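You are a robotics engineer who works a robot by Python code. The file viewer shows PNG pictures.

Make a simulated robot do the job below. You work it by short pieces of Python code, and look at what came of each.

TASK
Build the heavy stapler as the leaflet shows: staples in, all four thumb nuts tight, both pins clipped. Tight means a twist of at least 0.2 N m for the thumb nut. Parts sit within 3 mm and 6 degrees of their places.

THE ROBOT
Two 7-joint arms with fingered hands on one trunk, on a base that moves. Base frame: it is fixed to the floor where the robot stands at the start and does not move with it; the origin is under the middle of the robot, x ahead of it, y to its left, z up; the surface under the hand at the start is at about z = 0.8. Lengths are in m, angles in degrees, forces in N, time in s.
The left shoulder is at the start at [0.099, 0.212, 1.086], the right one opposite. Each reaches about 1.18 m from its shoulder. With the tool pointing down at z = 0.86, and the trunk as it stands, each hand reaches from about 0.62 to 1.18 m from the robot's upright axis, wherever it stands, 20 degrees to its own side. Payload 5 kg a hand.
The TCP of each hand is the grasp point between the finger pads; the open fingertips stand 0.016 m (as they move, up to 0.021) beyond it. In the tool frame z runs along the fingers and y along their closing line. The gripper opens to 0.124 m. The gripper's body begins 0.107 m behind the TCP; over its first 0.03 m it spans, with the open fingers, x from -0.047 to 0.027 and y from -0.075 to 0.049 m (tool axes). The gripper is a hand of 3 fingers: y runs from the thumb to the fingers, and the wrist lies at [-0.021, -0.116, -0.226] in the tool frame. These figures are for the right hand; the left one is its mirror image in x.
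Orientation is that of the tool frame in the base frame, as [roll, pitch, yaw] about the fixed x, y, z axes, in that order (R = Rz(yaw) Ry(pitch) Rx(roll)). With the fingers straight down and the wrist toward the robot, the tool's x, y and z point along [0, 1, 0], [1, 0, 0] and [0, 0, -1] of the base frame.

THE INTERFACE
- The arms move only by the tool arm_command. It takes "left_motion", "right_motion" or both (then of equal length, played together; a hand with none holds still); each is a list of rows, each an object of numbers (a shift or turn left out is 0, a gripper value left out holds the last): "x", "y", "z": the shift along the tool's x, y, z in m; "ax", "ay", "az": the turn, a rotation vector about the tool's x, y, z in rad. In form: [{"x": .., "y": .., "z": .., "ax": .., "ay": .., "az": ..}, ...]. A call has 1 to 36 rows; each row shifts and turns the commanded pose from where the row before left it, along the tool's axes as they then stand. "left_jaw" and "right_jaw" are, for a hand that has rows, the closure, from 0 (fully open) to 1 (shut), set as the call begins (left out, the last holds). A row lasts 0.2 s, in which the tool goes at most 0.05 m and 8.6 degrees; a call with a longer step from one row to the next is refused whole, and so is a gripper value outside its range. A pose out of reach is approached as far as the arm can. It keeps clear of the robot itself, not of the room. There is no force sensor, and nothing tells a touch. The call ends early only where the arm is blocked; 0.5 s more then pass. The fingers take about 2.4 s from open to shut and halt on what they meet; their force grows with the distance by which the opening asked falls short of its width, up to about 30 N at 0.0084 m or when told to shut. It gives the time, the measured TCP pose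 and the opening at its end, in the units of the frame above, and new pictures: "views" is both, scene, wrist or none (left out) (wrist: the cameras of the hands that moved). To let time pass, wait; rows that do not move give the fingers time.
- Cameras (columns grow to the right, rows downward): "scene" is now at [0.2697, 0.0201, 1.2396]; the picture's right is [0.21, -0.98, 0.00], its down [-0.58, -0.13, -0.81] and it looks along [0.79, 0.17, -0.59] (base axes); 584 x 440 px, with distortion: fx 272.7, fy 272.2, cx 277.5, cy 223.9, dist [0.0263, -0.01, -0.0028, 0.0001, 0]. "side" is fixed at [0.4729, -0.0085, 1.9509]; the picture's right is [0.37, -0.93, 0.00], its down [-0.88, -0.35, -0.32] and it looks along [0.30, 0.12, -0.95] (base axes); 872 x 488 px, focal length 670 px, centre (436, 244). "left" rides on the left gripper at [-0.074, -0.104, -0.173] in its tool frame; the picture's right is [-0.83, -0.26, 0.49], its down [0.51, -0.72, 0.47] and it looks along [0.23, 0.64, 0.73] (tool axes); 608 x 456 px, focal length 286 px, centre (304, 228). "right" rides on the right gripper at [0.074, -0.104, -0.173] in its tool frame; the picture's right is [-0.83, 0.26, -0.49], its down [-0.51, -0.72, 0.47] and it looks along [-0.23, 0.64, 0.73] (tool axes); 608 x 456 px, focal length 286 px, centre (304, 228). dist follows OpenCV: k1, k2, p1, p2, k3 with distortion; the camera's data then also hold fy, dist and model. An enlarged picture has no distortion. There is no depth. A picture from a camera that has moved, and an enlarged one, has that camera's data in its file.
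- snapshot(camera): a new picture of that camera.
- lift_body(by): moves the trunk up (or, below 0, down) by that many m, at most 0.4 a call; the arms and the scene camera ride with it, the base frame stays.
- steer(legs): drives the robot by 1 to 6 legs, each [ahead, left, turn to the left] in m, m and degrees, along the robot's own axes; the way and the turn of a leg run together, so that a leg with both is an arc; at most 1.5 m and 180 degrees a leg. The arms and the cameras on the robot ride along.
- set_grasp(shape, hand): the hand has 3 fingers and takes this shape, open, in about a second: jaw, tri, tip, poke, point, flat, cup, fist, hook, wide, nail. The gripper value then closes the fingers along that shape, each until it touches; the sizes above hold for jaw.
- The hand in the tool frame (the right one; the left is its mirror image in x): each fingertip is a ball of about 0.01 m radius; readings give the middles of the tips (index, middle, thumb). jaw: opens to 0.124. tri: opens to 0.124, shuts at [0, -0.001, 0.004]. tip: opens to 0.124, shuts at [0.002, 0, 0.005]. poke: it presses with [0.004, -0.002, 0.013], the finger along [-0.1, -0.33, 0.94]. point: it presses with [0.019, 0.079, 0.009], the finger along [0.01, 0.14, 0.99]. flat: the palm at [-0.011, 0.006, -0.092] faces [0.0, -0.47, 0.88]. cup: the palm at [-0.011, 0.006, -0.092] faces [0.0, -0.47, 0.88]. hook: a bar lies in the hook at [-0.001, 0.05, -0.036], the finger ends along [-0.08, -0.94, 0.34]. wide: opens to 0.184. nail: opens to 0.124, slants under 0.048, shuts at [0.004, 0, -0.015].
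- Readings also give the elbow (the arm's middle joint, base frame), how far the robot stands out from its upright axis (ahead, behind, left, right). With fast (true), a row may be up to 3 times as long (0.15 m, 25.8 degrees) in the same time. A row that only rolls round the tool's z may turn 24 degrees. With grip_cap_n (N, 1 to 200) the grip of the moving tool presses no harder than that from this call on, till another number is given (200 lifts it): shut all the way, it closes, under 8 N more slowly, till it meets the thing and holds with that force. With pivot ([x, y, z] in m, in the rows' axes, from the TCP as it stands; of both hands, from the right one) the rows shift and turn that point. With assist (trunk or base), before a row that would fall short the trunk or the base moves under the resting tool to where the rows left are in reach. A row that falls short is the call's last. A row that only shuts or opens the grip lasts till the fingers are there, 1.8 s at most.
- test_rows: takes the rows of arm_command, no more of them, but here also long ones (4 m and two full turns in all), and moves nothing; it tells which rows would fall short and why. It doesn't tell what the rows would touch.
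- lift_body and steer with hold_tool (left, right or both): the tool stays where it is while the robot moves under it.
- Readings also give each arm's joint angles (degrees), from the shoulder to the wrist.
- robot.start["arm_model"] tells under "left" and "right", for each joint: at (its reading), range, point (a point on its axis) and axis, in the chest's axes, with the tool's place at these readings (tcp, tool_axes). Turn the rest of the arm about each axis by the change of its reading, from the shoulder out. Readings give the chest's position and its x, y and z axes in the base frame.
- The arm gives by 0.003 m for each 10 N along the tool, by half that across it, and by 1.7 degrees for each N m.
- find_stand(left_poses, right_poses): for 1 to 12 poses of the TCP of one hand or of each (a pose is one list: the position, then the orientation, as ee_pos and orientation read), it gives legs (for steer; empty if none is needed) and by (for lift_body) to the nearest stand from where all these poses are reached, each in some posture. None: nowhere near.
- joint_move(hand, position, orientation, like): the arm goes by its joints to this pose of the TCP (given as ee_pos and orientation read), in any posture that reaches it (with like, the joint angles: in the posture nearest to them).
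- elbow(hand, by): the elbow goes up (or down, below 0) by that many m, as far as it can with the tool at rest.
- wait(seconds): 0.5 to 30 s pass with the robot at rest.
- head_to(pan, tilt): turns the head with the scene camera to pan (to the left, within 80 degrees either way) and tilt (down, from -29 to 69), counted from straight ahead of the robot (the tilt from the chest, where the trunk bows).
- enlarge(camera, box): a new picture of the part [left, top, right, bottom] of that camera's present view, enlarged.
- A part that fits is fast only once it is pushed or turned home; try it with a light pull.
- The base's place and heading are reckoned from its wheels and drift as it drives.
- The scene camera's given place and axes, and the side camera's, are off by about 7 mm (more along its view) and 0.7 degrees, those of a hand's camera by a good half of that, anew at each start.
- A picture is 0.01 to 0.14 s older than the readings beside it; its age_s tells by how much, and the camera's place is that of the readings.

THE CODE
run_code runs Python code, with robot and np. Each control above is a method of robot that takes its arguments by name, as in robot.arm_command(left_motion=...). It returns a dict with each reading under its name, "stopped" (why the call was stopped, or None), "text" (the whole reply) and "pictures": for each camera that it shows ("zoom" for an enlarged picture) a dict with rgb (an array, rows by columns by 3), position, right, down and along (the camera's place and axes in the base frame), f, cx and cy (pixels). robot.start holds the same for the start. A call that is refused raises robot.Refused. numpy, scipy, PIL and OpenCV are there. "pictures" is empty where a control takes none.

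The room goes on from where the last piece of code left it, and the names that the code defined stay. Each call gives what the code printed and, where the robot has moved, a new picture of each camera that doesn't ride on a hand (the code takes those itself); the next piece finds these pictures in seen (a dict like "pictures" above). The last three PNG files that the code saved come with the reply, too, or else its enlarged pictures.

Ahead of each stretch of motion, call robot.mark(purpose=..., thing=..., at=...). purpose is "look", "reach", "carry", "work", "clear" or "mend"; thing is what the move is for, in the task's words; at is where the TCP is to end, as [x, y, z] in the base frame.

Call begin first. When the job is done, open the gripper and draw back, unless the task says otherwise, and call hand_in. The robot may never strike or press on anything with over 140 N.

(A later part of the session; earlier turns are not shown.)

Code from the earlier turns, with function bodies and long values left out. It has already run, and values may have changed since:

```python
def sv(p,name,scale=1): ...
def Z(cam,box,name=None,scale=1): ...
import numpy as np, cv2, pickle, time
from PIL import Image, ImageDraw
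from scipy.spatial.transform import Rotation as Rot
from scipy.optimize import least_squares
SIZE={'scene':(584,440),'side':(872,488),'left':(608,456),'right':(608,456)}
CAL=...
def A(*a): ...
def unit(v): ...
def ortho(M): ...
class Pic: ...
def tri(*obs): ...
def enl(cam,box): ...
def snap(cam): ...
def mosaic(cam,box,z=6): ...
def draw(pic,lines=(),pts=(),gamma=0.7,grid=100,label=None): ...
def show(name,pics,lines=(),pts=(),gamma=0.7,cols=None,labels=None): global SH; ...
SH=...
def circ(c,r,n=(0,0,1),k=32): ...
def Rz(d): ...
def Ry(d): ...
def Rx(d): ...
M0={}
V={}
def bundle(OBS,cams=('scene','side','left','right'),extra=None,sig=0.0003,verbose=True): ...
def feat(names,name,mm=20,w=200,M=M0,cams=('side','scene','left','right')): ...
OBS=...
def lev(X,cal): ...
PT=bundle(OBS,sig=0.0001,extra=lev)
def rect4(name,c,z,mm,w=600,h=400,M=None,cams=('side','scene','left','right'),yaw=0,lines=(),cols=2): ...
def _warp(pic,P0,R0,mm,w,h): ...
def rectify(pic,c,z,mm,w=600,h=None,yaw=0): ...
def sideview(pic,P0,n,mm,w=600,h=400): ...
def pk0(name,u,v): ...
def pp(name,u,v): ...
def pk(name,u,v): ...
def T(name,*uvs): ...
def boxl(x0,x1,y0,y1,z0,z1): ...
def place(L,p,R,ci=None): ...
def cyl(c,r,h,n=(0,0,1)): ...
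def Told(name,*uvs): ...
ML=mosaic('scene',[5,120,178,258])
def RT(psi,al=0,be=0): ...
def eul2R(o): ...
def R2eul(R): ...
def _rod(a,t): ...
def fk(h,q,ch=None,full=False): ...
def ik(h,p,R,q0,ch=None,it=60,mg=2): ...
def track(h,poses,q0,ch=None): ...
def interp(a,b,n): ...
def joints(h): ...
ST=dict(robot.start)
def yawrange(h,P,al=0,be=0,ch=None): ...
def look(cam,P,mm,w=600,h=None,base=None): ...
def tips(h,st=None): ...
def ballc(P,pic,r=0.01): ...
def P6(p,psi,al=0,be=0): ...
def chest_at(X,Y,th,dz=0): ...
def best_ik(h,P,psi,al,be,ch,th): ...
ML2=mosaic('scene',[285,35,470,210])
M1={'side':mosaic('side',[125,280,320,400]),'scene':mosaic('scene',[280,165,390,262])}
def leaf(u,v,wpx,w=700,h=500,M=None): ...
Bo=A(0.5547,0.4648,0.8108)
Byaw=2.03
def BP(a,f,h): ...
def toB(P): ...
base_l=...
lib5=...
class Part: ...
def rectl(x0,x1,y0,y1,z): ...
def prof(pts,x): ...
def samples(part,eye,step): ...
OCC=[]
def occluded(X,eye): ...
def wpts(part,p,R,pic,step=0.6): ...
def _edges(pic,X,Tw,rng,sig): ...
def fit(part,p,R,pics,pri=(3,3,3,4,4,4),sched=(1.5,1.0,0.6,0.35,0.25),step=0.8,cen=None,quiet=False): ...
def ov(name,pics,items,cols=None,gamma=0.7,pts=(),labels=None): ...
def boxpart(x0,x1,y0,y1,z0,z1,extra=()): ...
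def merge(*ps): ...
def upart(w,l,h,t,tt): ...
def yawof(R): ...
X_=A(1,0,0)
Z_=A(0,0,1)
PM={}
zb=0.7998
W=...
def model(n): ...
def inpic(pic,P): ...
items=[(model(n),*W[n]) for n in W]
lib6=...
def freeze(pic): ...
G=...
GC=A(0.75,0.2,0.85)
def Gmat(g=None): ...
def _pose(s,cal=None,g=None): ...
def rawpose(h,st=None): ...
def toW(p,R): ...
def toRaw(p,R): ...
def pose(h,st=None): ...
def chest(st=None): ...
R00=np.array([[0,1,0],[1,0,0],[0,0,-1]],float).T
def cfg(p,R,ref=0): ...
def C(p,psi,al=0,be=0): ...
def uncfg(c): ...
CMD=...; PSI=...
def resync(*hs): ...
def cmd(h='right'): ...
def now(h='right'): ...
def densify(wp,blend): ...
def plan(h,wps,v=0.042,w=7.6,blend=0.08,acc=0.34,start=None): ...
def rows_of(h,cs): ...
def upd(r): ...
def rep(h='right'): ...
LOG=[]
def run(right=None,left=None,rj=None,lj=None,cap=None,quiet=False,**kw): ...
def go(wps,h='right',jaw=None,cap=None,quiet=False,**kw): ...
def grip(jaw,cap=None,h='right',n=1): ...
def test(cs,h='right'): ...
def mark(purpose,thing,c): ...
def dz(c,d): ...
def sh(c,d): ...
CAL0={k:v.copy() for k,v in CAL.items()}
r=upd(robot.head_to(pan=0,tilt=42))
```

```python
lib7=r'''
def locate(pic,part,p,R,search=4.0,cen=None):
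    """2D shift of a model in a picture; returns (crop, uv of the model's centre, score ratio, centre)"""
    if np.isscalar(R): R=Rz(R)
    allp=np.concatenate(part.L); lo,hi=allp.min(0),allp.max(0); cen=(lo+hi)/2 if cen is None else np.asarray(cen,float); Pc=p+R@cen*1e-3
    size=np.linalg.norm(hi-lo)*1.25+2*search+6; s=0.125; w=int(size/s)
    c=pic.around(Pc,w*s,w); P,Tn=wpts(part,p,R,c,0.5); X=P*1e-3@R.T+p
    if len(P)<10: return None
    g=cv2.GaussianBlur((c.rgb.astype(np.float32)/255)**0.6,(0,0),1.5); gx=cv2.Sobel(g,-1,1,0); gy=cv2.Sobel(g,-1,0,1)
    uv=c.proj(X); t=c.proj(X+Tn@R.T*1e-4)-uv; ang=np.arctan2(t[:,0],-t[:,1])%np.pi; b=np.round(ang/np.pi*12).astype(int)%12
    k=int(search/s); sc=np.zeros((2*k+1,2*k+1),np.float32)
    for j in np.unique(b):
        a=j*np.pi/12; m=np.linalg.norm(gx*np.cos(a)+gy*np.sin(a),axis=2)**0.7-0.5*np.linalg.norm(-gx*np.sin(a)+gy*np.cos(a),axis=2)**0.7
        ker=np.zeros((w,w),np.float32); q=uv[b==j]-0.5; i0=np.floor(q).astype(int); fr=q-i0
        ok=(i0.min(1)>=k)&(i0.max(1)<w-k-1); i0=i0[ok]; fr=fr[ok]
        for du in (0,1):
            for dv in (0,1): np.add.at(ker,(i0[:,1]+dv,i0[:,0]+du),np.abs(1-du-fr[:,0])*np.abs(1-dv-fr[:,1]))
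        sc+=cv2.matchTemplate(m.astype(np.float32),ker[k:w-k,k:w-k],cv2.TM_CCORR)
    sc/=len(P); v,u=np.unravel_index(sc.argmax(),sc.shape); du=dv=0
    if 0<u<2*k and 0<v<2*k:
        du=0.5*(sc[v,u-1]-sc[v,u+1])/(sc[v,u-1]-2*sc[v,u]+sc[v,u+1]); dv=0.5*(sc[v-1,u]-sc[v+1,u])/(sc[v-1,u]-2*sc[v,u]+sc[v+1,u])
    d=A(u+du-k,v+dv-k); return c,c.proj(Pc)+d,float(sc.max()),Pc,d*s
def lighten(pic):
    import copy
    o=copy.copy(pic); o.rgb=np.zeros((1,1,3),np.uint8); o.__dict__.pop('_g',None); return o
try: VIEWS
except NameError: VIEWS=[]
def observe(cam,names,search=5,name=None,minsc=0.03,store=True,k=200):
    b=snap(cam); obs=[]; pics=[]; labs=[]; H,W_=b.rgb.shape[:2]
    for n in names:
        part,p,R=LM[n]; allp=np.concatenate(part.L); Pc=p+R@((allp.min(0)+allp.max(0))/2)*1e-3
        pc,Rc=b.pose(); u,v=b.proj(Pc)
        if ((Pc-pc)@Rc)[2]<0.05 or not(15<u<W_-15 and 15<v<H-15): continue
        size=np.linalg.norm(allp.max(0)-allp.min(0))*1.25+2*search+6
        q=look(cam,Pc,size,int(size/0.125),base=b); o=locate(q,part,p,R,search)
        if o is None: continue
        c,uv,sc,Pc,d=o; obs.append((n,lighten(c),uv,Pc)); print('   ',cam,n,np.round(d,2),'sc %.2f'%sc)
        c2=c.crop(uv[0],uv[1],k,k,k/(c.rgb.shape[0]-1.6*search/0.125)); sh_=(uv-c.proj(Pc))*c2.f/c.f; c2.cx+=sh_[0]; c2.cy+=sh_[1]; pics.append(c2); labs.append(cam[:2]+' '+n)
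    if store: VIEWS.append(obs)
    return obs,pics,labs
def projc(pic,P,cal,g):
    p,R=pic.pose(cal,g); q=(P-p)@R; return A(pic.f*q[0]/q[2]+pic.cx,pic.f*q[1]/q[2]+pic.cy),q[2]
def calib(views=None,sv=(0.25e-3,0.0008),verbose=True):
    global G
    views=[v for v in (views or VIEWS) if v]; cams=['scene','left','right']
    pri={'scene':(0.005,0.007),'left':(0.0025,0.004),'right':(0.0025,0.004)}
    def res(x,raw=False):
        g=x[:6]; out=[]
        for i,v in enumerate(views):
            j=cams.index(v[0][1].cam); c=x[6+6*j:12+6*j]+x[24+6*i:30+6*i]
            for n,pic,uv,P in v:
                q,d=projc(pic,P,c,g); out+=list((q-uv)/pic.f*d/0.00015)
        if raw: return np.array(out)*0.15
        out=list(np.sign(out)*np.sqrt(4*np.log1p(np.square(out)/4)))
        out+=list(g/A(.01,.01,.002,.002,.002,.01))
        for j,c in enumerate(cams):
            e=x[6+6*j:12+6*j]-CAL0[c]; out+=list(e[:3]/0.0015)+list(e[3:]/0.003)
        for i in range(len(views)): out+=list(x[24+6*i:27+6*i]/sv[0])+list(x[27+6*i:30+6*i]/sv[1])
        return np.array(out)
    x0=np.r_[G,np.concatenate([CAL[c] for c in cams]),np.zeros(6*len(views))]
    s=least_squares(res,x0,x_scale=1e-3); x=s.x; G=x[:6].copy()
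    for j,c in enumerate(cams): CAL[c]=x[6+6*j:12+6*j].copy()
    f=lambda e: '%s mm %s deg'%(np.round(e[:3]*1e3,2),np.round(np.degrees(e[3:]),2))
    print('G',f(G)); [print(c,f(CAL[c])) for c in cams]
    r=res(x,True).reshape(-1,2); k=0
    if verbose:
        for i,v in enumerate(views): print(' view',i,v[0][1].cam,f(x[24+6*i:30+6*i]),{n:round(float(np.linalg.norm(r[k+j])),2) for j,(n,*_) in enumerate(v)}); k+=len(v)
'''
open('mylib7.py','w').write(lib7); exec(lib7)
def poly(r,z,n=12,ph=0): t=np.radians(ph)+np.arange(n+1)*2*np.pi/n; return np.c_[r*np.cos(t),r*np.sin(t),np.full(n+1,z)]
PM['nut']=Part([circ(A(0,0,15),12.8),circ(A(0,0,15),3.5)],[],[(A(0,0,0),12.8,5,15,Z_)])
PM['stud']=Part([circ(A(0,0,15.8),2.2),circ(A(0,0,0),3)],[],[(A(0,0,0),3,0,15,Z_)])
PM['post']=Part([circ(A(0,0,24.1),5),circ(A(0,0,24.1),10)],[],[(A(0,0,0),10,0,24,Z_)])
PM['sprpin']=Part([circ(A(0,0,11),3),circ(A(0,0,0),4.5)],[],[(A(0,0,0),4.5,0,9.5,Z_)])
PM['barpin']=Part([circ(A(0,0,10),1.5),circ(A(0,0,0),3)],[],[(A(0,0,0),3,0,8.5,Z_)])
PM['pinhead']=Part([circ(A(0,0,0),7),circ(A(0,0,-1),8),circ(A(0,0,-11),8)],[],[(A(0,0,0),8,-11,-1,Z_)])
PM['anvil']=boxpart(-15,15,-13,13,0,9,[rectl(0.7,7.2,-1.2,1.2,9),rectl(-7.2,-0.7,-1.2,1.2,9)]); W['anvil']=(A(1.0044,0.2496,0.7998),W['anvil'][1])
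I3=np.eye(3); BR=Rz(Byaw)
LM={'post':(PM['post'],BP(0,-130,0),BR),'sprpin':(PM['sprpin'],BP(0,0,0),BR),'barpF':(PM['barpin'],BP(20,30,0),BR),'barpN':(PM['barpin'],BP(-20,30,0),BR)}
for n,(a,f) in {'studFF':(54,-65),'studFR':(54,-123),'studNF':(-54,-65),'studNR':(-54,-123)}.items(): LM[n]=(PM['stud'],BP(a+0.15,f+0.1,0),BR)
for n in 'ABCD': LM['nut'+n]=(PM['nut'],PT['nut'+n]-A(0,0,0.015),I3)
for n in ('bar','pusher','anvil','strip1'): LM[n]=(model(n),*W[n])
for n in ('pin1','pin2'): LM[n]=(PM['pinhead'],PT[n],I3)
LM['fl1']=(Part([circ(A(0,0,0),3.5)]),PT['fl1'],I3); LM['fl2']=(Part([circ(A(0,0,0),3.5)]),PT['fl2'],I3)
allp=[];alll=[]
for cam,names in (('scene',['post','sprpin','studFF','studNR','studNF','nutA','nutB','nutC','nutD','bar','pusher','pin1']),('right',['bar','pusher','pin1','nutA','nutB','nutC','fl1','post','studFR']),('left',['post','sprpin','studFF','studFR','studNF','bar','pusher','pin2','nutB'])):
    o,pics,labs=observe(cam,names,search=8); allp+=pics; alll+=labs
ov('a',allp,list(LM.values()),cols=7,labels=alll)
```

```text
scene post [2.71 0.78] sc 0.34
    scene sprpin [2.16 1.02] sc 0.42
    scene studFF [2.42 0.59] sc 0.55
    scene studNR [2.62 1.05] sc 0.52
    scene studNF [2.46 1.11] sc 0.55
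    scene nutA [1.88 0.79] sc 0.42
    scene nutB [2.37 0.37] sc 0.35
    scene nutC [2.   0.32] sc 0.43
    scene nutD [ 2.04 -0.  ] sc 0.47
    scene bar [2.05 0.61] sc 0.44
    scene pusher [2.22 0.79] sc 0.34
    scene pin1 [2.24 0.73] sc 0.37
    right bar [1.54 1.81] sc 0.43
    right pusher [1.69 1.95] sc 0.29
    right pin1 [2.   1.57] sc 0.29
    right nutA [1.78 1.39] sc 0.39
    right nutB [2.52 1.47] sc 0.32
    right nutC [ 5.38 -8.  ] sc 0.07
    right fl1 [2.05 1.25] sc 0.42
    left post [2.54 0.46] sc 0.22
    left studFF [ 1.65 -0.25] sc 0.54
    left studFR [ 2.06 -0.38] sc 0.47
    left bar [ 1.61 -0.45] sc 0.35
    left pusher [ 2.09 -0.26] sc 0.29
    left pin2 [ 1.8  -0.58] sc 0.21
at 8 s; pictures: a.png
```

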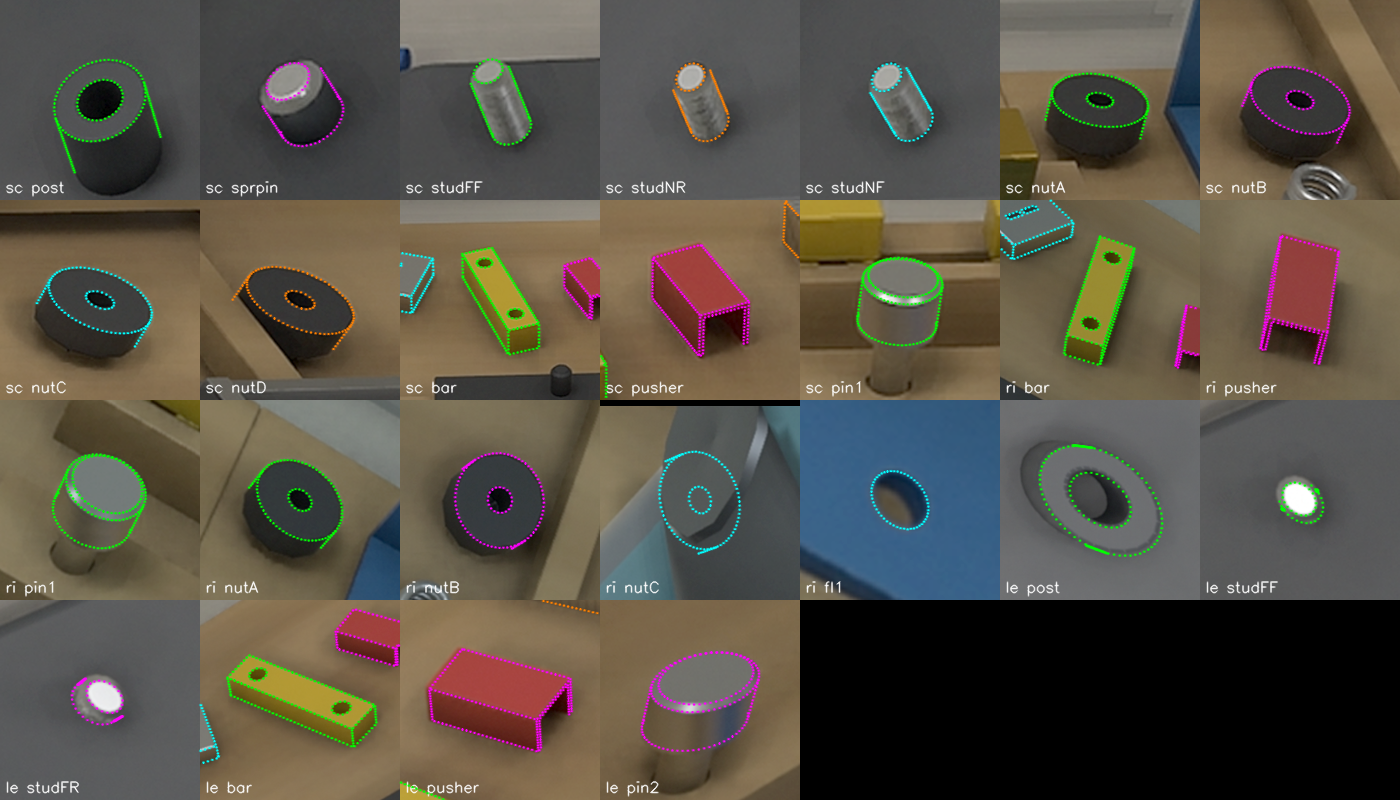

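```python
def prune(v,*drop): v[:]=[o for o in v if o[0] not in drop]
prune(VIEWS[1],'nutC'); prune(VIEWS[2],'post')
calib()
camL=A(-0.074,-0.104,-0.173); RcL=ortho(np.array([[-0.83,-0.26,0.49],[0.51,-0.72,0.47],[0.23,0.64,0.73]]).T)
camR=A(0.074,-0.104,-0.173); RcR=ortho(np.array([[-0.83,0.26,-0.49],[-0.51,-0.72,0.47],[-0.23,0.64,0.73]]).T)
def camuv(h,c,P):
    p,R=uncfg(c); t,Rc=(camL,RcL) if h=='left' else (camR,RcR); q=(np.asarray(P)-(p+R@t))@(R@Rc); return np.round(np.c_[286.5*q[:,0]/q[:,2]+304,286.5*q[:,1]/q[:,2]+228])
tg=np.array([BP(0,95,0),BP(0,95,110),BP(0,0,20),BP(-68,-185,0),BP(0,-230,110),BP(60,-60,0)])
for psi,al,be in [(-40,45,0),(-35,40,0),(-45,40,0),(-40,35,10),(-30,40,15)]:
    R=RT(psi,al,be); p=A(0.33,0.80,0.94)-R@camL; c=C(p,psi,al,be)
    q=track('left',[uncfg(x) for x in plan('left',[c])],joints('left'))[-1]; el=fk('left',q[0],None,True)[2]
    print(np.round(c,3),camuv('left',c,tg).tolist(),np.round(q[0]),round(q[1],3),np.round(el[3],2),np.round(el[5],2))
```

```text
G [ 0.16  2.56 -0.45] mm [-0.01 -0.06 -0.08] deg
scene [ 1.7   0.54 -6.29] mm [-0.37  0.59  0.27] deg
left [ 0.63 -0.96 -2.42] mm [-0.11 -0.28 -0.2 ] deg
right [-2.89  0.42  1.35] mm [-0.32  0.29 -0.08] deg
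 view 0 scene [-0.02 -0.01  0.01] mm [ 0.  0. -0.] deg {'post': 0.05, 'sprpin': 0.06, 'studFF': 0.26, 'studNR': 0.17, 'studNF': 0.12, 'nutA': 0.07, 'nutB': 0.07, 'nutC': 0.18, 'nutD': 0.22, 'bar': 0.15, 'pusher': 0.21, 'pin1': 0.13}
 view 1 right [-0.   -0.01  0.01] mm [0. 0. 0.] deg {'bar': 0.09, 'pusher': 0.14, 'pin1': 0.11, 'nutA': 0.1, 'nutB': 0.05, 'fl1': 0.06}
 view 2 left [ 0.03  0.01 -0.02] mm [ 0.   -0.   -0.01] deg {'studFF': 0.14, 'studFR': 0.12, 'bar': 0.17, 'pusher': 0.33, 'pin2': 0.07}
[  0.528   0.731   0.891 -40.     45.      0.   ] [[447.0, 256.0], [395.0, 170.0], [476.0, 201.0], [591.0, 138.0], [511.0, 90.0], [462.0, 206.0]] [ 13.  31.  50. 110. 112. -76. -60.] 0.0 [0.01 0.68 0.8 ] [0.36 0.9  0.97]
[  0.529   0.751   0.874 -35.     40.      0.   ] [[457.0, 220.0], [407.0, 131.0], [490.0, 163.0], [622.0, 91.0], [537.0, 38.0], [475.0, 169.0]] [ 11.  32.  51. 111. 106. -73. -57.] 0.0 [-0.    0.69  0.81] [0.35 0.9  0.97]
[  0.517   0.717   0.874 -45.     40.      0.   ] [[407.0, 244.0], [358.0, 162.0], [433.0, 192.0], [530.0, 132.0], [462.0, 86.0], [420.0, 196.0]] [ 12.  33.  48. 110. 111. -79. -61.] 0.0 [0.01 0.7  0.81] [0.37 0.9  0.97]
[  0.531   0.766   0.871 -40.     35.     10.   ] [[457.0, 179.0], [395.0, 96.0], [484.0, 116.0], [613.0, 17.0], [518.0, -26.0], [470.0, 123.0]] [  8.  34.  51. 113. 102. -70. -62.] 0.0 [-0.01  0.7   0.82] [0.35 0.9  0.99]
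[  0.539   0.813   0.894 -30.     40.     15.   ] [[566.0, 143.0], [485.0, 48.0], [612.0, 59.0], [866.0, -123.0], [685.0, -152.0], [588.0, 72.0]] [  8.  31.  55. 114.  97. -60. -60.] 0.0 [-0.02  0.68  0.81] [0.32 0.9  0.99]
at 8 s; pictures: none, as the robot has not moved
```

```python
pb,Rb=W['bar']; hov=C(A(pb[0],pb[1],0.855),yawof(Rb))
cr=plan('right',[sh(hov,A(-0.02,-0.02,0.06)),hov],v=[0.042,0.025]); test(cr)
Lpark=C(A(0.525,0.735,0.895),-42,45,0); cl=plan('left',[Lpark]); test(cl,'left')
mark('reach','yellow bar',hov)
r=upd(robot.set_grasp(shape='tip',hand='right')); print(ST['right_fingertips'],ST['right_gripper_width'])
r=run(right=cr,left=cl,rj=0.40,lj=0.85); print(ST['right_fingertips'],ST['left_fingertips'], ST['chest position'])
def hand_occ(*hs):
    OCC.clear()
    for h in hs or ('right',):
        p,R=pose(h)
        for i,t in enumerate(np.array(ST[h+'_fingertips'])):
            sg=-1 if i==2 else 1
            for s,r_ in ((0,0.0108),(0.008,0.0108),(0.018,0.015),(0.03,0.014),(0.045,0.016),(0.06,0.016),(0.08,0.02)):
                OCC.append((p+R@(t+A(0,sg*s*0.35,-s)),r_))
show('a',[snap('right'),snap('left')])
tr=tips('right')
show('b',[look(c,now()[:3]+A(0,0,0.02),190,700) for c in ('scene','side')],pts=tr)
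show('c',[look('right',now()[:3],150,1000,750)],pts=tr)
```

```text
17 rows: every row is in reach
right fingertips at the last pose, as now bent (base frame): [[1.05, 0.233, 0.853], [1.06, 0.21, 0.852], [0.919, 0.175, 0.855]]
14 rows: every row is in reach
left fingertips at the last pose, as now bent (base frame): [[0.559, 0.69, 0.944], [0.576, 0.708, 0.943], [0.488, 0.765, 0.844]]
[[-0.0001, 0.0714, 0.0025], [-0.0125, -0.0039, -0.0535], [-0.0005, -0.0718, 0.0017]] 0.1157
right at [0.9868 0.202  0.8579] [20.3  0.1 -0.1] err mm/deg [-0.1 -0.5  2.9  0.3  0.1 -0.1] w 0.0725 q [ 96  17 -56  70  44 -69  22] elb [ 0.54 -0.13  1.  ] t 13.5
left at [0.5255 0.7349 0.896 ] [-41.8  45.   -0.2] err mm/deg [ 0.5 -0.1  1.   0.2 -0.  -0.2] w 0.0188 q [ 19  29  52 109 109 -83 -58] elb [0.05 0.66 0.78] t 13.5
[[0.0004, 0.0461, 0.0051], [-0.0131, -0.0045, -0.0573], [0.0005, -0.0483, 0.0028]] [[-0.0083, 0.0185, 0.0053], [0.0148, 0.0197, 0.0055], [0.0001, -0.0198, 0.004]] [0.0974, 0.1966, 1.1909]
at 14 s; pictures: scene, side, a.png, b.png, c.png
```

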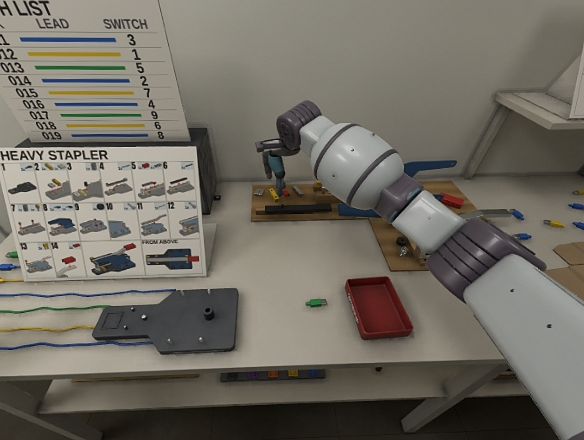

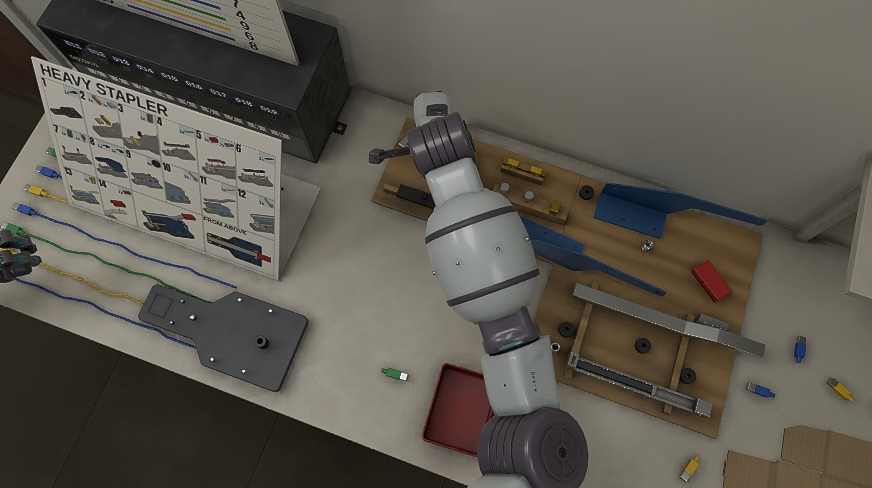

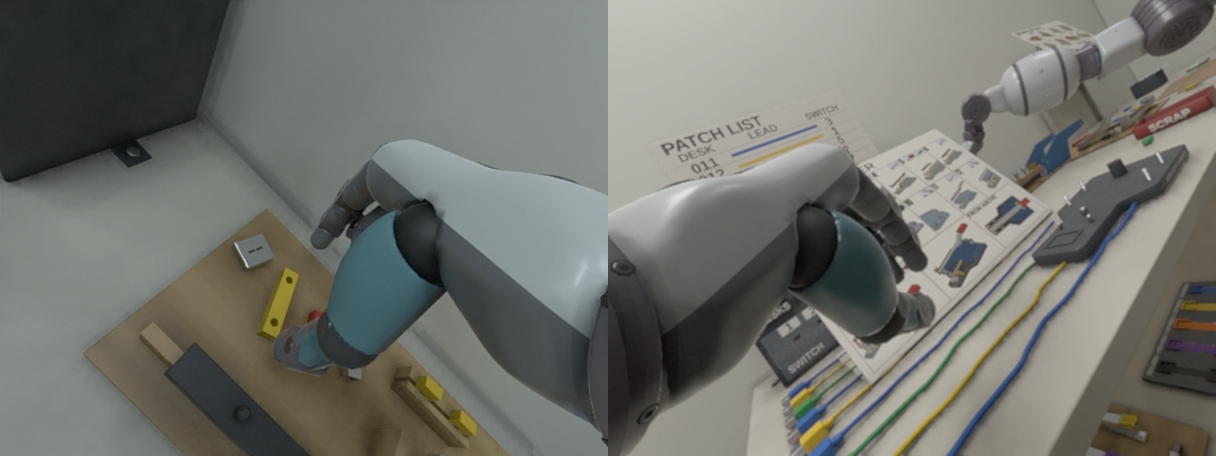

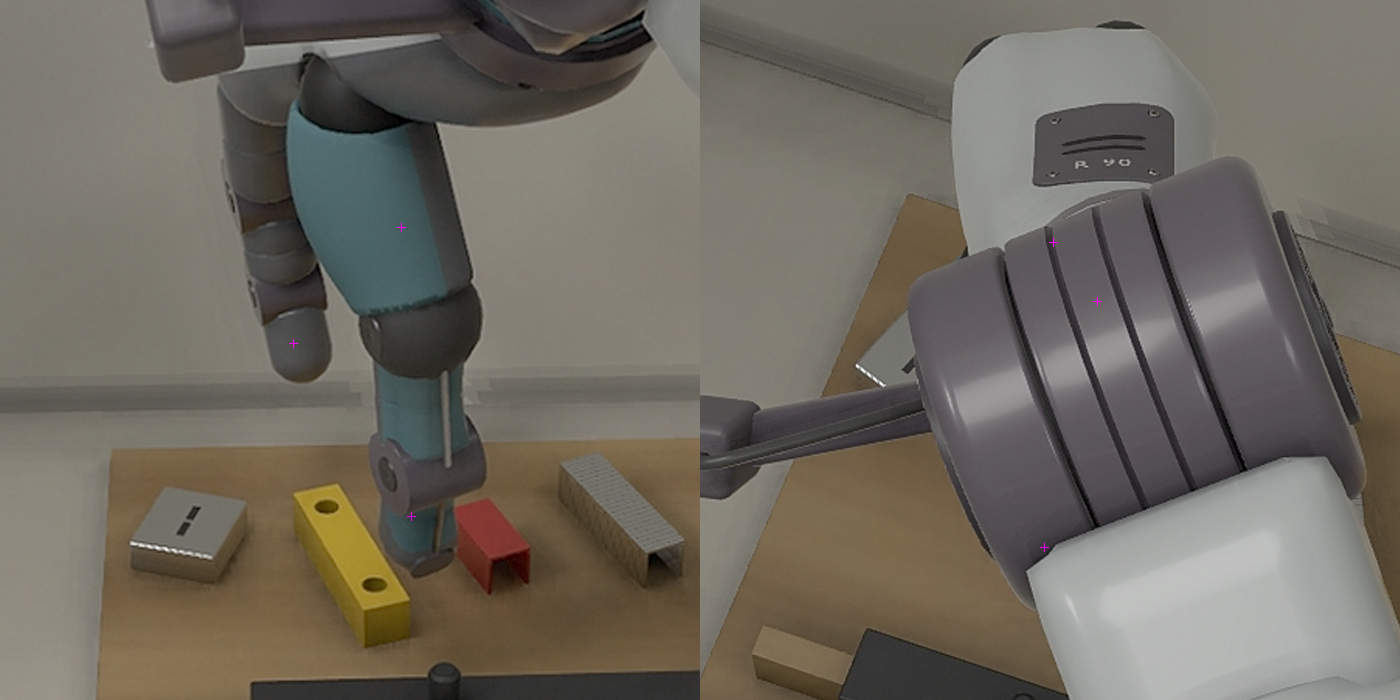

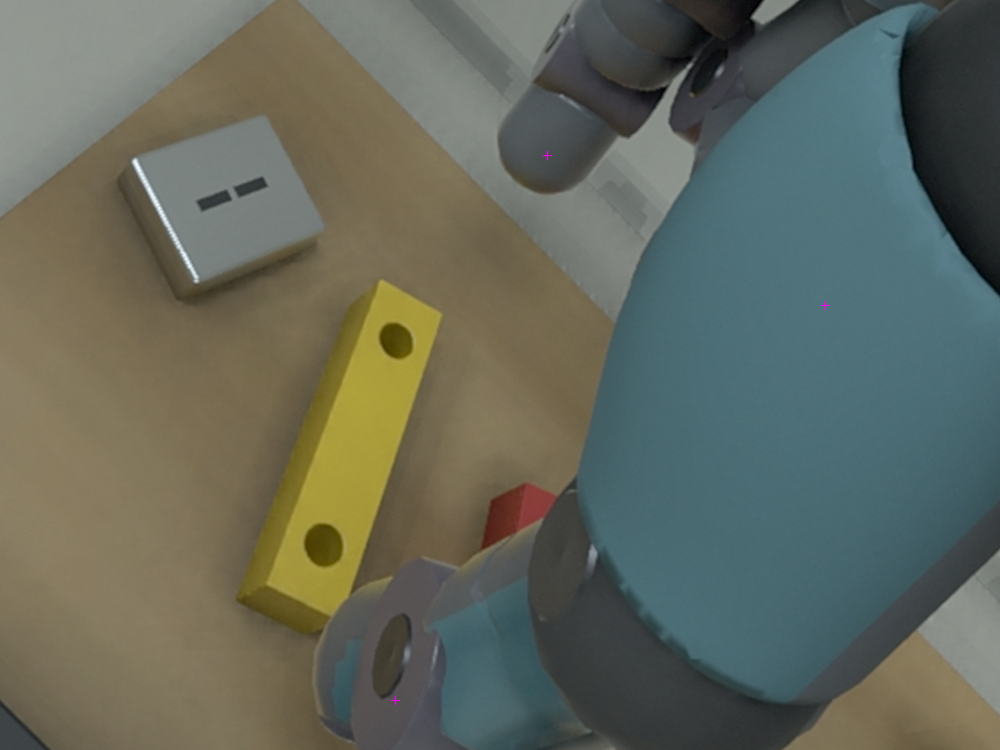

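```python
CT={}
for h in ('left','right'):
    s=robot.start; q=Pic(s['pictures'][h],h); p,R=rawpose(h,s); print(h,R.T@(q.p0-p),(R.T@q.R0).T.round(4).tolist())
b=snap('right'); p,R=rawpose('right'); print(R.T@(b.p0-p),(R.T@b.R0).T.round(4).tolist())
SHb,SHc=SH['b'],SH['c']
allp=[];alll=[]
for cam,names in (('right',['bar','anvil','pin1','pin2']),('left',['post','sprpin','studFF','studFR','studNF','studNR','barpF','barpN']),('scene',['post','sprpin','studFR','bar','anvil','strip1'])):
    o,pics,labs=observe(cam,names,search=4); allp+=pics; alll+=labs
ov('a',allp,list(LM.values()),cols=7,labels=alll)
tr=tips('right')
show('b',[look(c,tr[i],50,450) for i in (0,2) for c in ('scene','right')],cols=2,pts=tr)
```

```text
left [-0.0723 -0.1049 -0.1723] [[-0.8304, -0.2619, 0.4917], [0.5063, -0.7231, 0.4699], [0.2325, 0.6392, 0.7331]]
right [ 0.0731 -0.1043 -0.173 ] [[-0.8306, 0.2603, -0.4923], [-0.5062, -0.7214, 0.4726], [-0.2321, 0.6418, 0.7309]]
[ 0.0737 -0.103  -0.1726] [[-0.831, 0.2596, -0.4919], [-0.5055, -0.7215, 0.4732], [-0.232, 0.6419, 0.7308]]
    right bar [-0.46 -2.99] sc 0.39
    right anvil [-0.24 -3.14] sc 0.37
    left post [ 1.5 -4. ] sc 0.21
    left sprpin [-1.07 -3.24] sc 0.14
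    left studFF [-3.12 -4.  ] sc 0.19
    left studFR [-3.   -3.78] sc 0.19
    left studNF [-2.38 -4.  ] sc 0.20
    left studNR [-4. -4.] sc 0.22
    left barpF [-3.01  0.8 ] sc 0.12
    left barpN [3.84 2.1 ] sc 0.08
    scene post [0.12 0.03] sc 0.39
    scene sprpin [0.04 0.17] sc 0.46
    scene studFR [ 0.18 -0.25] sc 0.52
    scene bar [ 0.22 -0.01] sc 0.40
    scene anvil [0.14 0.23] sc 0.33
    scene strip1 [ 0.05 -0.15] sc 0.25
at 14 s; pictures: a.png, b.png
```

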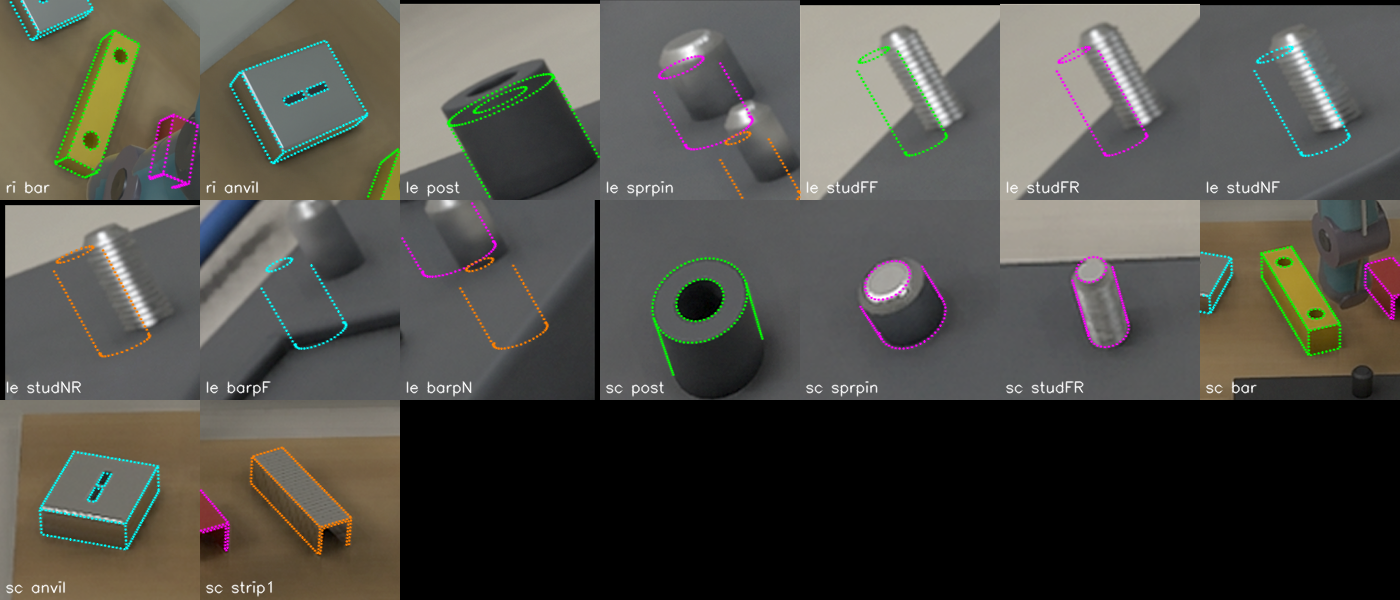

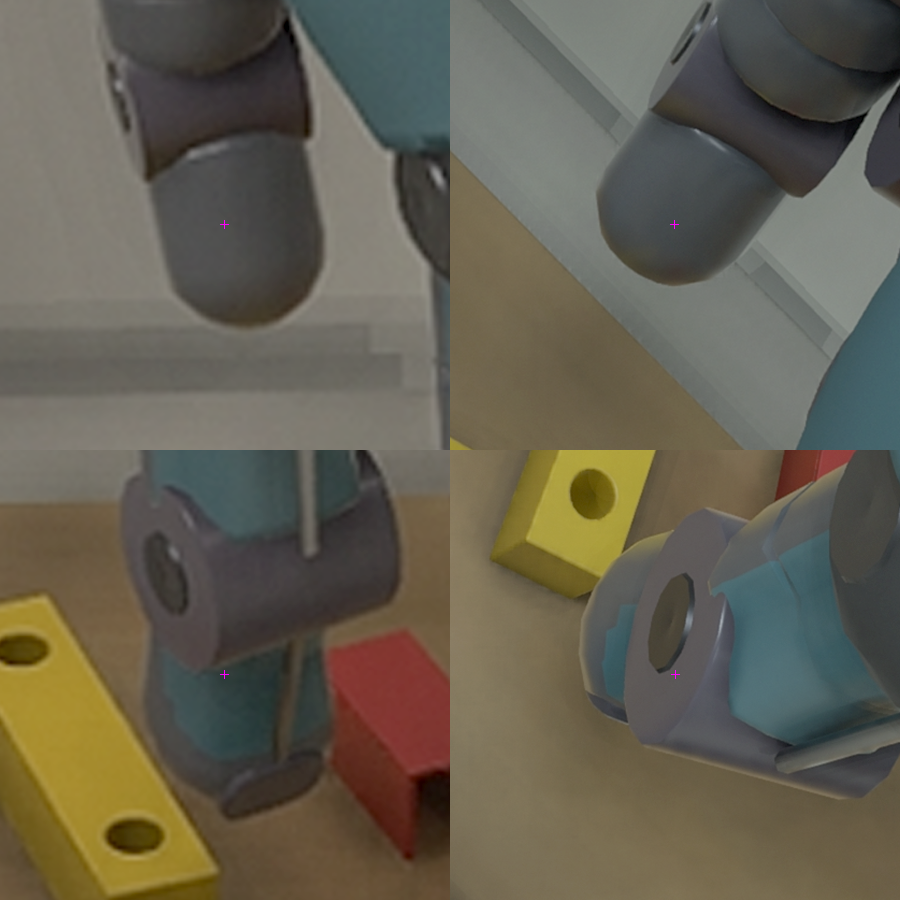

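```python
VIEWS.pop(4)
o,pics,labs=observe('left',['post','sprpin','studFF','studFR','studNF','studNR','barpF','barpN'],search=10)
ov('a',pics,list(LM.values()),cols=7,labels=labs)
src=open('mylib7.py').read()
src=src.replace("out+=list(g/A(.01,.01,.002,.002,.002,.01))","out+=list(g/A(.01,.01,.005,.005,.005,.01))").replace("e=x[6+6*j:12+6*j]-CAL0[c]; out+=list(e[:3]/0.0015)+list(e[3:]/0.003)","e=x[6+6*j:12+6*j]; out+=list(e[:3]/pri[c][0])+list(e[3:]/pri[c][1])")
open('mylib7.py','w').write(src); exec(src)
calib(sv=(0.4e-3,0.001))
```

```text
left post [-0.22 -7.21] sc 0.45
    left sprpin [-0.44 -7.19] sc 0.30
    left studFF [ 2.18 -8.27] sc 0.27
    left studFR [ 2.27 -8.49] sc 0.29
    left studNF [-3.25 -5.9 ] sc 0.30
    left studNR [-3.26 -6.05] sc 0.30
    left barpF [-0.69 -7.03] sc 0.24
    left barpN [-0.51 -7.17] sc 0.29
G [ 2.34  0.67 -4.77] mm [-0.18  0.   -0.19] deg
scene [  1.96  -0.13 -10.62] mm [-0.28  0.4   0.33] deg
left [-0.91  2.35 -6.83] mm [-0.04 -0.4  -0.33] deg
right [-2.13  1.46 -2.65] mm [-0.1   0.13 -0.03] deg
 view 0 scene [-0.03 -0.12 -0.11] mm [-0.01  0.01 -0.01] deg {'post': 0.04, 'sprpin': 0.02, 'studFF': 0.24, 'studNR': 0.18, 'studNF': 0.12, 'nutA': 0.05, 'nutB': 0.1, 'nutC': 0.19, 'nutD': 0.21, 'bar': 0.16, 'pusher': 0.21, 'pin1': 0.13}
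 view 1 right [ 0.15 -0.13  0.05] mm [0.01 0.03 0.01] deg {'bar': 0.09, 'pusher': 0.13, 'pin1': 0.11, 'nutA': 0.11, 'nutB': 0.1, 'fl1': 0.08}
 view 2 left [ 0.03 -0.29 -0.08] mm [ 0.06 -0.03 -0.03] deg {'studFF': 0.04, 'studFR': 0.02, 'bar': 0.15, 'pusher': 0.37, 'pin2': 0.22}
 view 3 right [-0.2   0.17 -0.12] mm [-0.02 -0.02 -0.01] deg {'bar': 0.11, 'anvil': 0.16}
 view 4 scene [0.04 0.11 0.04] mm [ 0.   -0.01  0.02] deg {'post': 0.03, 'sprpin': 0.1, 'studFR': 0.27, 'bar': 0.1, 'anvil': 0.21, 'strip1': 0.14}
 view 5 left [-0.05  0.35 -0.09] mm [-0.07  0.01  0.01] deg {'post': 0.89, 'sprpin': 0.23, 'studFF': 2.96, 'studFR': 3.25, 'studNF': 2.88, 'studNR': 2.92, 'barpF': 0.19, 'barpN': 0.11}
at 14 s; pictures: a.png
```

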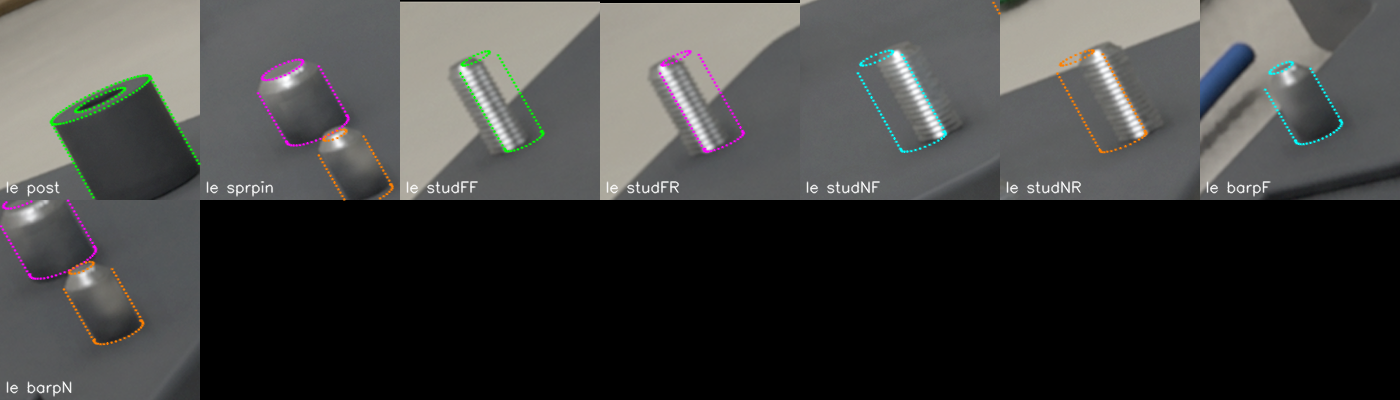

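```python
prune(VIEWS[5],'studFF','studFR','studNF','studNR'); calib(sv=(0.4e-3,0.001),verbose=False)
o,pics,labs=observe('left',['studFF','studFR','studNF','studNR'],search=1.2,store=False); VIEWS[5]+=o
calib(sv=(0.4e-3,0.001))
p,R=pose('right'); rep()
def toT(P,h='right'):
    p,R=pose(h); return (np.asarray(P)-p)@R*1e3
print('index ball',toT(T('b',(243,250),(676,208))), ST['right_fingertips'])
print('thumb knuckle disc',toT(T('b',(166,572),(671,622))))
tr=tips('right')
show('a',[look(c,tr[i],60,450) for i in (0,2) for c in ('scene','right','left')],cols=3,pts=tr)
```

```text
G [ 3.06 -0.67 -3.36] mm [-0.2  -0.19 -0.05] deg
scene [ -0.35  -0.88 -10.1 ] mm [-0.47  0.49  0.44] deg
left [-1.2   3.19 -5.13] mm [-0.04 -0.33 -0.15] deg
right [-3.79  1.6  -1.95] mm [-0.25  0.08  0.05] deg
    left studFF [ 0.12 -1.12] sc 0.21
    left studFR [-1.12 -1.12] sc 0.21
    left studNF [-0.55 -0.98] sc 0.16
    left studNR [-0.62 -1.12] sc 0.16
G [ 3.47 -0.06 -3.68] mm [-0.16 -0.2  -0.01] deg
scene [ -0.38  -0.94 -10.61] mm [-0.47  0.54  0.44] deg
left [-1.2   2.39 -5.8 ] mm [-0.06 -0.31 -0.09] deg
right [-3.5   2.11 -2.48] mm [-0.27  0.12  0.06] deg
 view 0 scene [-0.04 -0.12 -0.11] mm [-0.01  0.02 -0.01] deg {'post': 0.04, 'sprpin': 0.02, 'studFF': 0.24, 'studNR': 0.18, 'studNF': 0.12, 'nutA': 0.05, 'nutB': 0.1, 'nutC': 0.19, 'nutD': 0.21, 'bar': 0.16, 'pusher': 0.21, 'pin1': 0.13}
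 view 1 right [ 0.13 -0.2   0.01] mm [0.01 0.03 0.02] deg {'bar': 0.1, 'pusher': 0.12, 'pin1': 0.17, 'nutA': 0.13, 'nutB': 0.14, 'fl1': 0.13}
 view 2 left [ 0.01 -0.25 -0.11] mm [ 0.04 -0.03 -0.06] deg {'studFF': 0.04, 'studFR': 0.01, 'bar': 0.16, 'pusher': 0.31, 'pin2': 0.07}
 view 3 right [-0.22  0.26 -0.08] mm [-0.02 -0.03 -0.01] deg {'bar': 0.08, 'anvil': 0.14}
 view 4 scene [0.04 0.12 0.04] mm [ 0.   -0.    0.02] deg {'post': 0.03, 'sprpin': 0.1, 'studFR': 0.27, 'bar': 0.1, 'anvil': 0.21, 'strip1': 0.14}
 view 5 left [-0.04  0.32 -0.04] mm [-0.04  0.01  0.06] deg {'post': 0.19, 'sprpin': 0.06, 'barpF': 0.12, 'barpN': 0.09, 'studFF': 0.39, 'studFR': 0.8, 'studNF': 0.11, 'studNR': 0.12}
right at [0.9901 0.1997 0.8552] [20.4  0.1 -0.3] err mm/deg [-0.1 -0.5  2.9  0.3  0.1 -0.1] w 0.0725 q [ 96  17 -56  70  44 -69  22] elb [ 0.54 -0.13  1.  ] t 13.5
  tri [1.0373 0.2166 0.8451] [0.12, 0.12]
index ball [-0.5172 50.1165 10.2847] [[0.0004, 0.0461, 0.0051], [-0.0131, -0.0045, -0.0573], [0.0005, -0.0483, 0.0028]]
  tri [0.9354 0.1925 0.8731] [0.06, 0.06]
thumb knuckle disc [ 12.1867 -53.8509 -18.0691]
at 14 s; pictures: a.png
```

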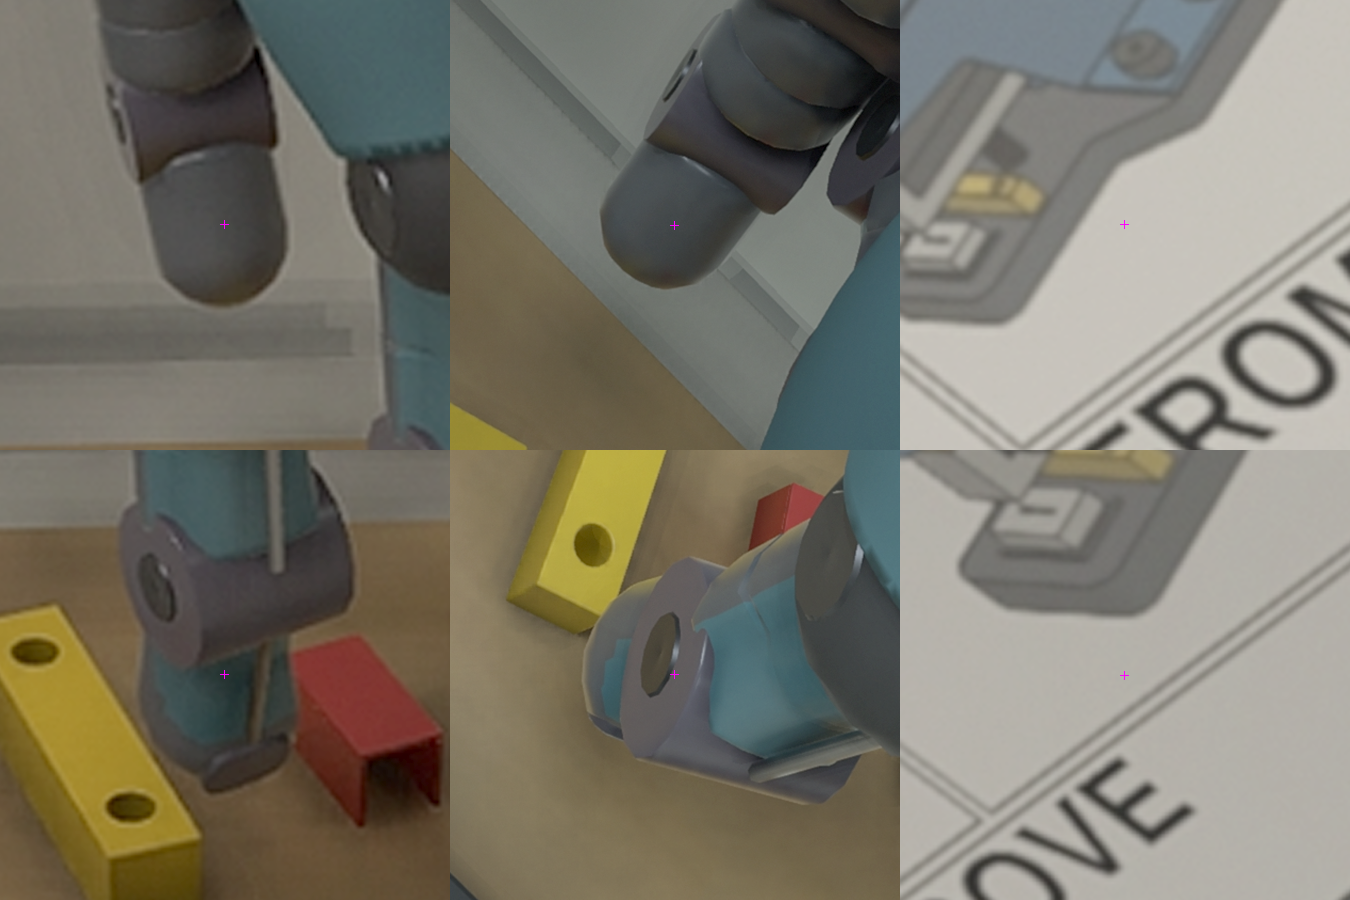

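```python
lib8=r'''
CO={'right':(A(0.0737,-0.1040,-0.1728),ortho(np.array([[-0.8308,0.2605,-0.4918],[-0.5060,-0.7218,0.4722],[-0.2321,0.6412,0.7314]]).T)),
    'left':(A(-0.0737,-0.1040,-0.1728),ortho(np.array([[-0.8308,-0.2605,0.4918],[0.5060,-0.7218,0.4722],[0.2321,0.6412,0.7314]]).T))}
try: COS
except NameError: COS=[]
TRUE={}
def tcp_from(pic,h='right'):
    """tool pose in W from a hand picture (incl. its adj)"""
    pc,Rc=pic.pose(); c=CAL[h]; t0,R0=CO[h]; t=t0+R0@c[:3]; Rk=R0@Rot.from_rotvec(c[3:]).as_matrix(); R=Rc@Rk.T; return pc-R@t,R
ADJ={c:np.zeros(6) for c in SIZE}
def enl(cam,box):
    r=robot.enlarge(camera=cam,box=[int(round(b)) for b in box]); p=Pic(r['pictures']['zoom'],cam); p.adj=ADJ[cam].copy(); return p
def snap(cam):
    r=robot.snapshot(camera=cam); p=Pic(r['pictures'][cam],cam); p.adj=ADJ[cam].copy(); return p
def solve_adj(obs,sv=(0.6e-3,0.0015)):
    cam=obs[0][1].cam
    for o in obs: o[1].adj=np.zeros(6)
    def res(x,raw=False):
        out=[]
        for n,pic,uv,P in obs:
            q,d=projc(pic,P,CAL[cam]+x,None); out+=list((q-uv)/pic.f*d/0.00012)
        if raw: return np.array(out)*0.12
        return np.r_[np.sign(out)*np.sqrt(4*np.log1p(np.square(out)/4)),x[:3]/sv[0],x[3:]/sv[1]]
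    x=least_squares(res,np.zeros(6),x_scale=1e-3).x; r=np.linalg.norm(res(x,True).reshape(-1,2),axis=1)
    print('   adj',cam,np.round(x[:3]*1e3,2),np.round(np.degrees(x[3:]),2),'res',dict(zip([o[0] for o in obs],np.round(r,2).tolist()))); return x
def localize(cam,names,search=2.5,minsc=0.16,store=True,occ=True):
    ADJ[cam]=np.zeros(6)
    if occ: hand_occ('right')
    obs,pics,labs=observe(cam,names,search=search,store=False,quiet=True,minsc=minsc)
    if obs:
        ADJ[cam]=solve_adj(obs)
        if store and cam!='side': VIEWS.append(obs)
    else: print('   no landmarks for',cam)
    return pics,labs
def settle(h='right',sync=True):
    b=snap(h); p,R=tcp_from(b,h); TRUE[h]=(p,R); c=cfg(p,R,PSI[h]); pr,Rr=rawpose(h); COS.append((h,Rr.T@(b.p0-pr),Rr.T@b.R0))
    print('   true',h,np.round(c[:3],4),np.round(c[3:],2),'true-cmd',np.round((c-cmd(h))*A(1e3,1e3,1e3,1,1,1),2))
    if sync: CMD[h]=toRaw(p,R)
    return c
def observe(cam,names,search=5,minsc=0.0,store=True,k=200,quiet=False):
    b=snap(cam); obs=[]; pics=[]; labs=[]; H,W_=b.rgb.shape[:2]; msg=''
    for n in names:
        part,p,R=LM[n]; allp=np.concatenate(part.L); Pc=p+R@((allp.min(0)+allp.max(0))/2)*1e-3
        pc,Rc=b.pose(); u,v=b.proj(Pc)
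        if ((Pc-pc)@Rc)[2]<0.05 or not(15<u<W_-15 and 15<v<H-15) or occluded(Pc[None],pc)[0]: continue
        size=np.linalg.norm(allp.max(0)-allp.min(0))*1.25+2*search+6
        q=look(cam,Pc,size,int(size/0.125),base=b); o=locate(q,part,p,R,search)
        if o is None: continue
        c,uv,sc,Pc,d=o; ok=sc>=minsc and np.abs(d).max()<search-0.2; msg+=' %s%s(%.2f,%.2f|%.2f)'%('' if ok else 'x-',n,d[0],d[1],sc)
        if not ok: continue
        obs.append((n,lighten(c),uv,Pc))
        c2=c.crop(uv[0],uv[1],k,k,k/(c.rgb.shape[0]-1.6*search/0.125)); sh_=(uv-c.proj(Pc))*c2.f/c.f; c2.cx+=sh_[0]; c2.cy+=sh_[1]; pics.append(c2); labs.append(cam[:2]+' '+n)
    print('  ',cam,msg)
    if store: VIEWS.append(obs)
    return obs,pics,labs
def hand_occ(*hs):
    OCC.clear()
    for h in hs or ('right',):
        p,R=pose(h)
        for i,t in enumerate(np.array(ST[h+'_fingertips'])):
            sg=-1 if i==2 else 1
            if t[2]<-0.04: OCC.append((p+R@t,0.015)); continue
            for s,r_ in ((-0.003,0.0105),(0.008,0.0108),(0.02,0.0155),(0.035,0.014),(0.05,0.017),(0.068,0.02),(0.085,0.022)):
                q=t+A(0,0,-s); q[1]+=(sg*0.05-t[1])*min(1,max(s,0)/0.07); OCC.append((p+R@q,r_))
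def jaw_for(w): return float(np.clip(1-w/0.1215,0,1))
'''
open('mylib8.py','w').write(lib8); exec(lib8)
_run0=run
def run(*a,**k):
    for h in ('left','right'):
        if k.get(h) is not None: ADJ[h]=np.zeros(6)
    return _run0(*a,**k)
localize('right',['bar','anvil'],store=False); settle()
def pinch(P,psi,al=0,be=0,off=(0.0004,-0.001,0.008)):
    return C(np.asarray(P)-RT(psi,al,be)@np.array(off),psi,al,be)
g=pinch(A(pb[0],pb[1],0.8102),yawof(Rb),2); print(g)
mark('reach','yellow bar',g)
go([dz(g,0.02),dz(g,0.004)],v=[0.02,0.008]); settle(sync=False)
tr=tips('right')
show('a',[look('scene',A(0.987,0.2,0.81),100,700),look('right',A(0.987,0.2025,0.81),110,700)],pts=tr)
```

```text
right  bar(0.27,-0.33|0.42) anvil(0.46,-0.41|0.38)
   adj right [-0.23  0.24 -0.05] [-0.02 -0.03 -0.03] res {'bar': 0.08, 'anvil': 0.09}
   true right [0.9909 0.2002 0.8549] [20.4   0.15 -0.3 ] true-cmd [ 0.64 -0.03  2.56  0.26  0.08 -0.12]
[ 0.9878  0.2024  0.8182 20.0686  2.      0.    ]
right at [0.9865 0.2034 0.8318] [20.1  1.  -0. ] err mm/deg [-1.2  1.   9.6  0.  -1.  -0. ] w 0.0719 q [ 94  17 -56  70  42 -67  23] elb [ 0.54 -0.13  0.98] t 14.8
   true right [0.987  0.2038 0.833 ] [20.24  1.01  0.1 ] true-cmd [-0.81  1.42 10.79  0.17 -0.99  0.1 ]
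at 15 s; pictures: scene, side, a.png
```

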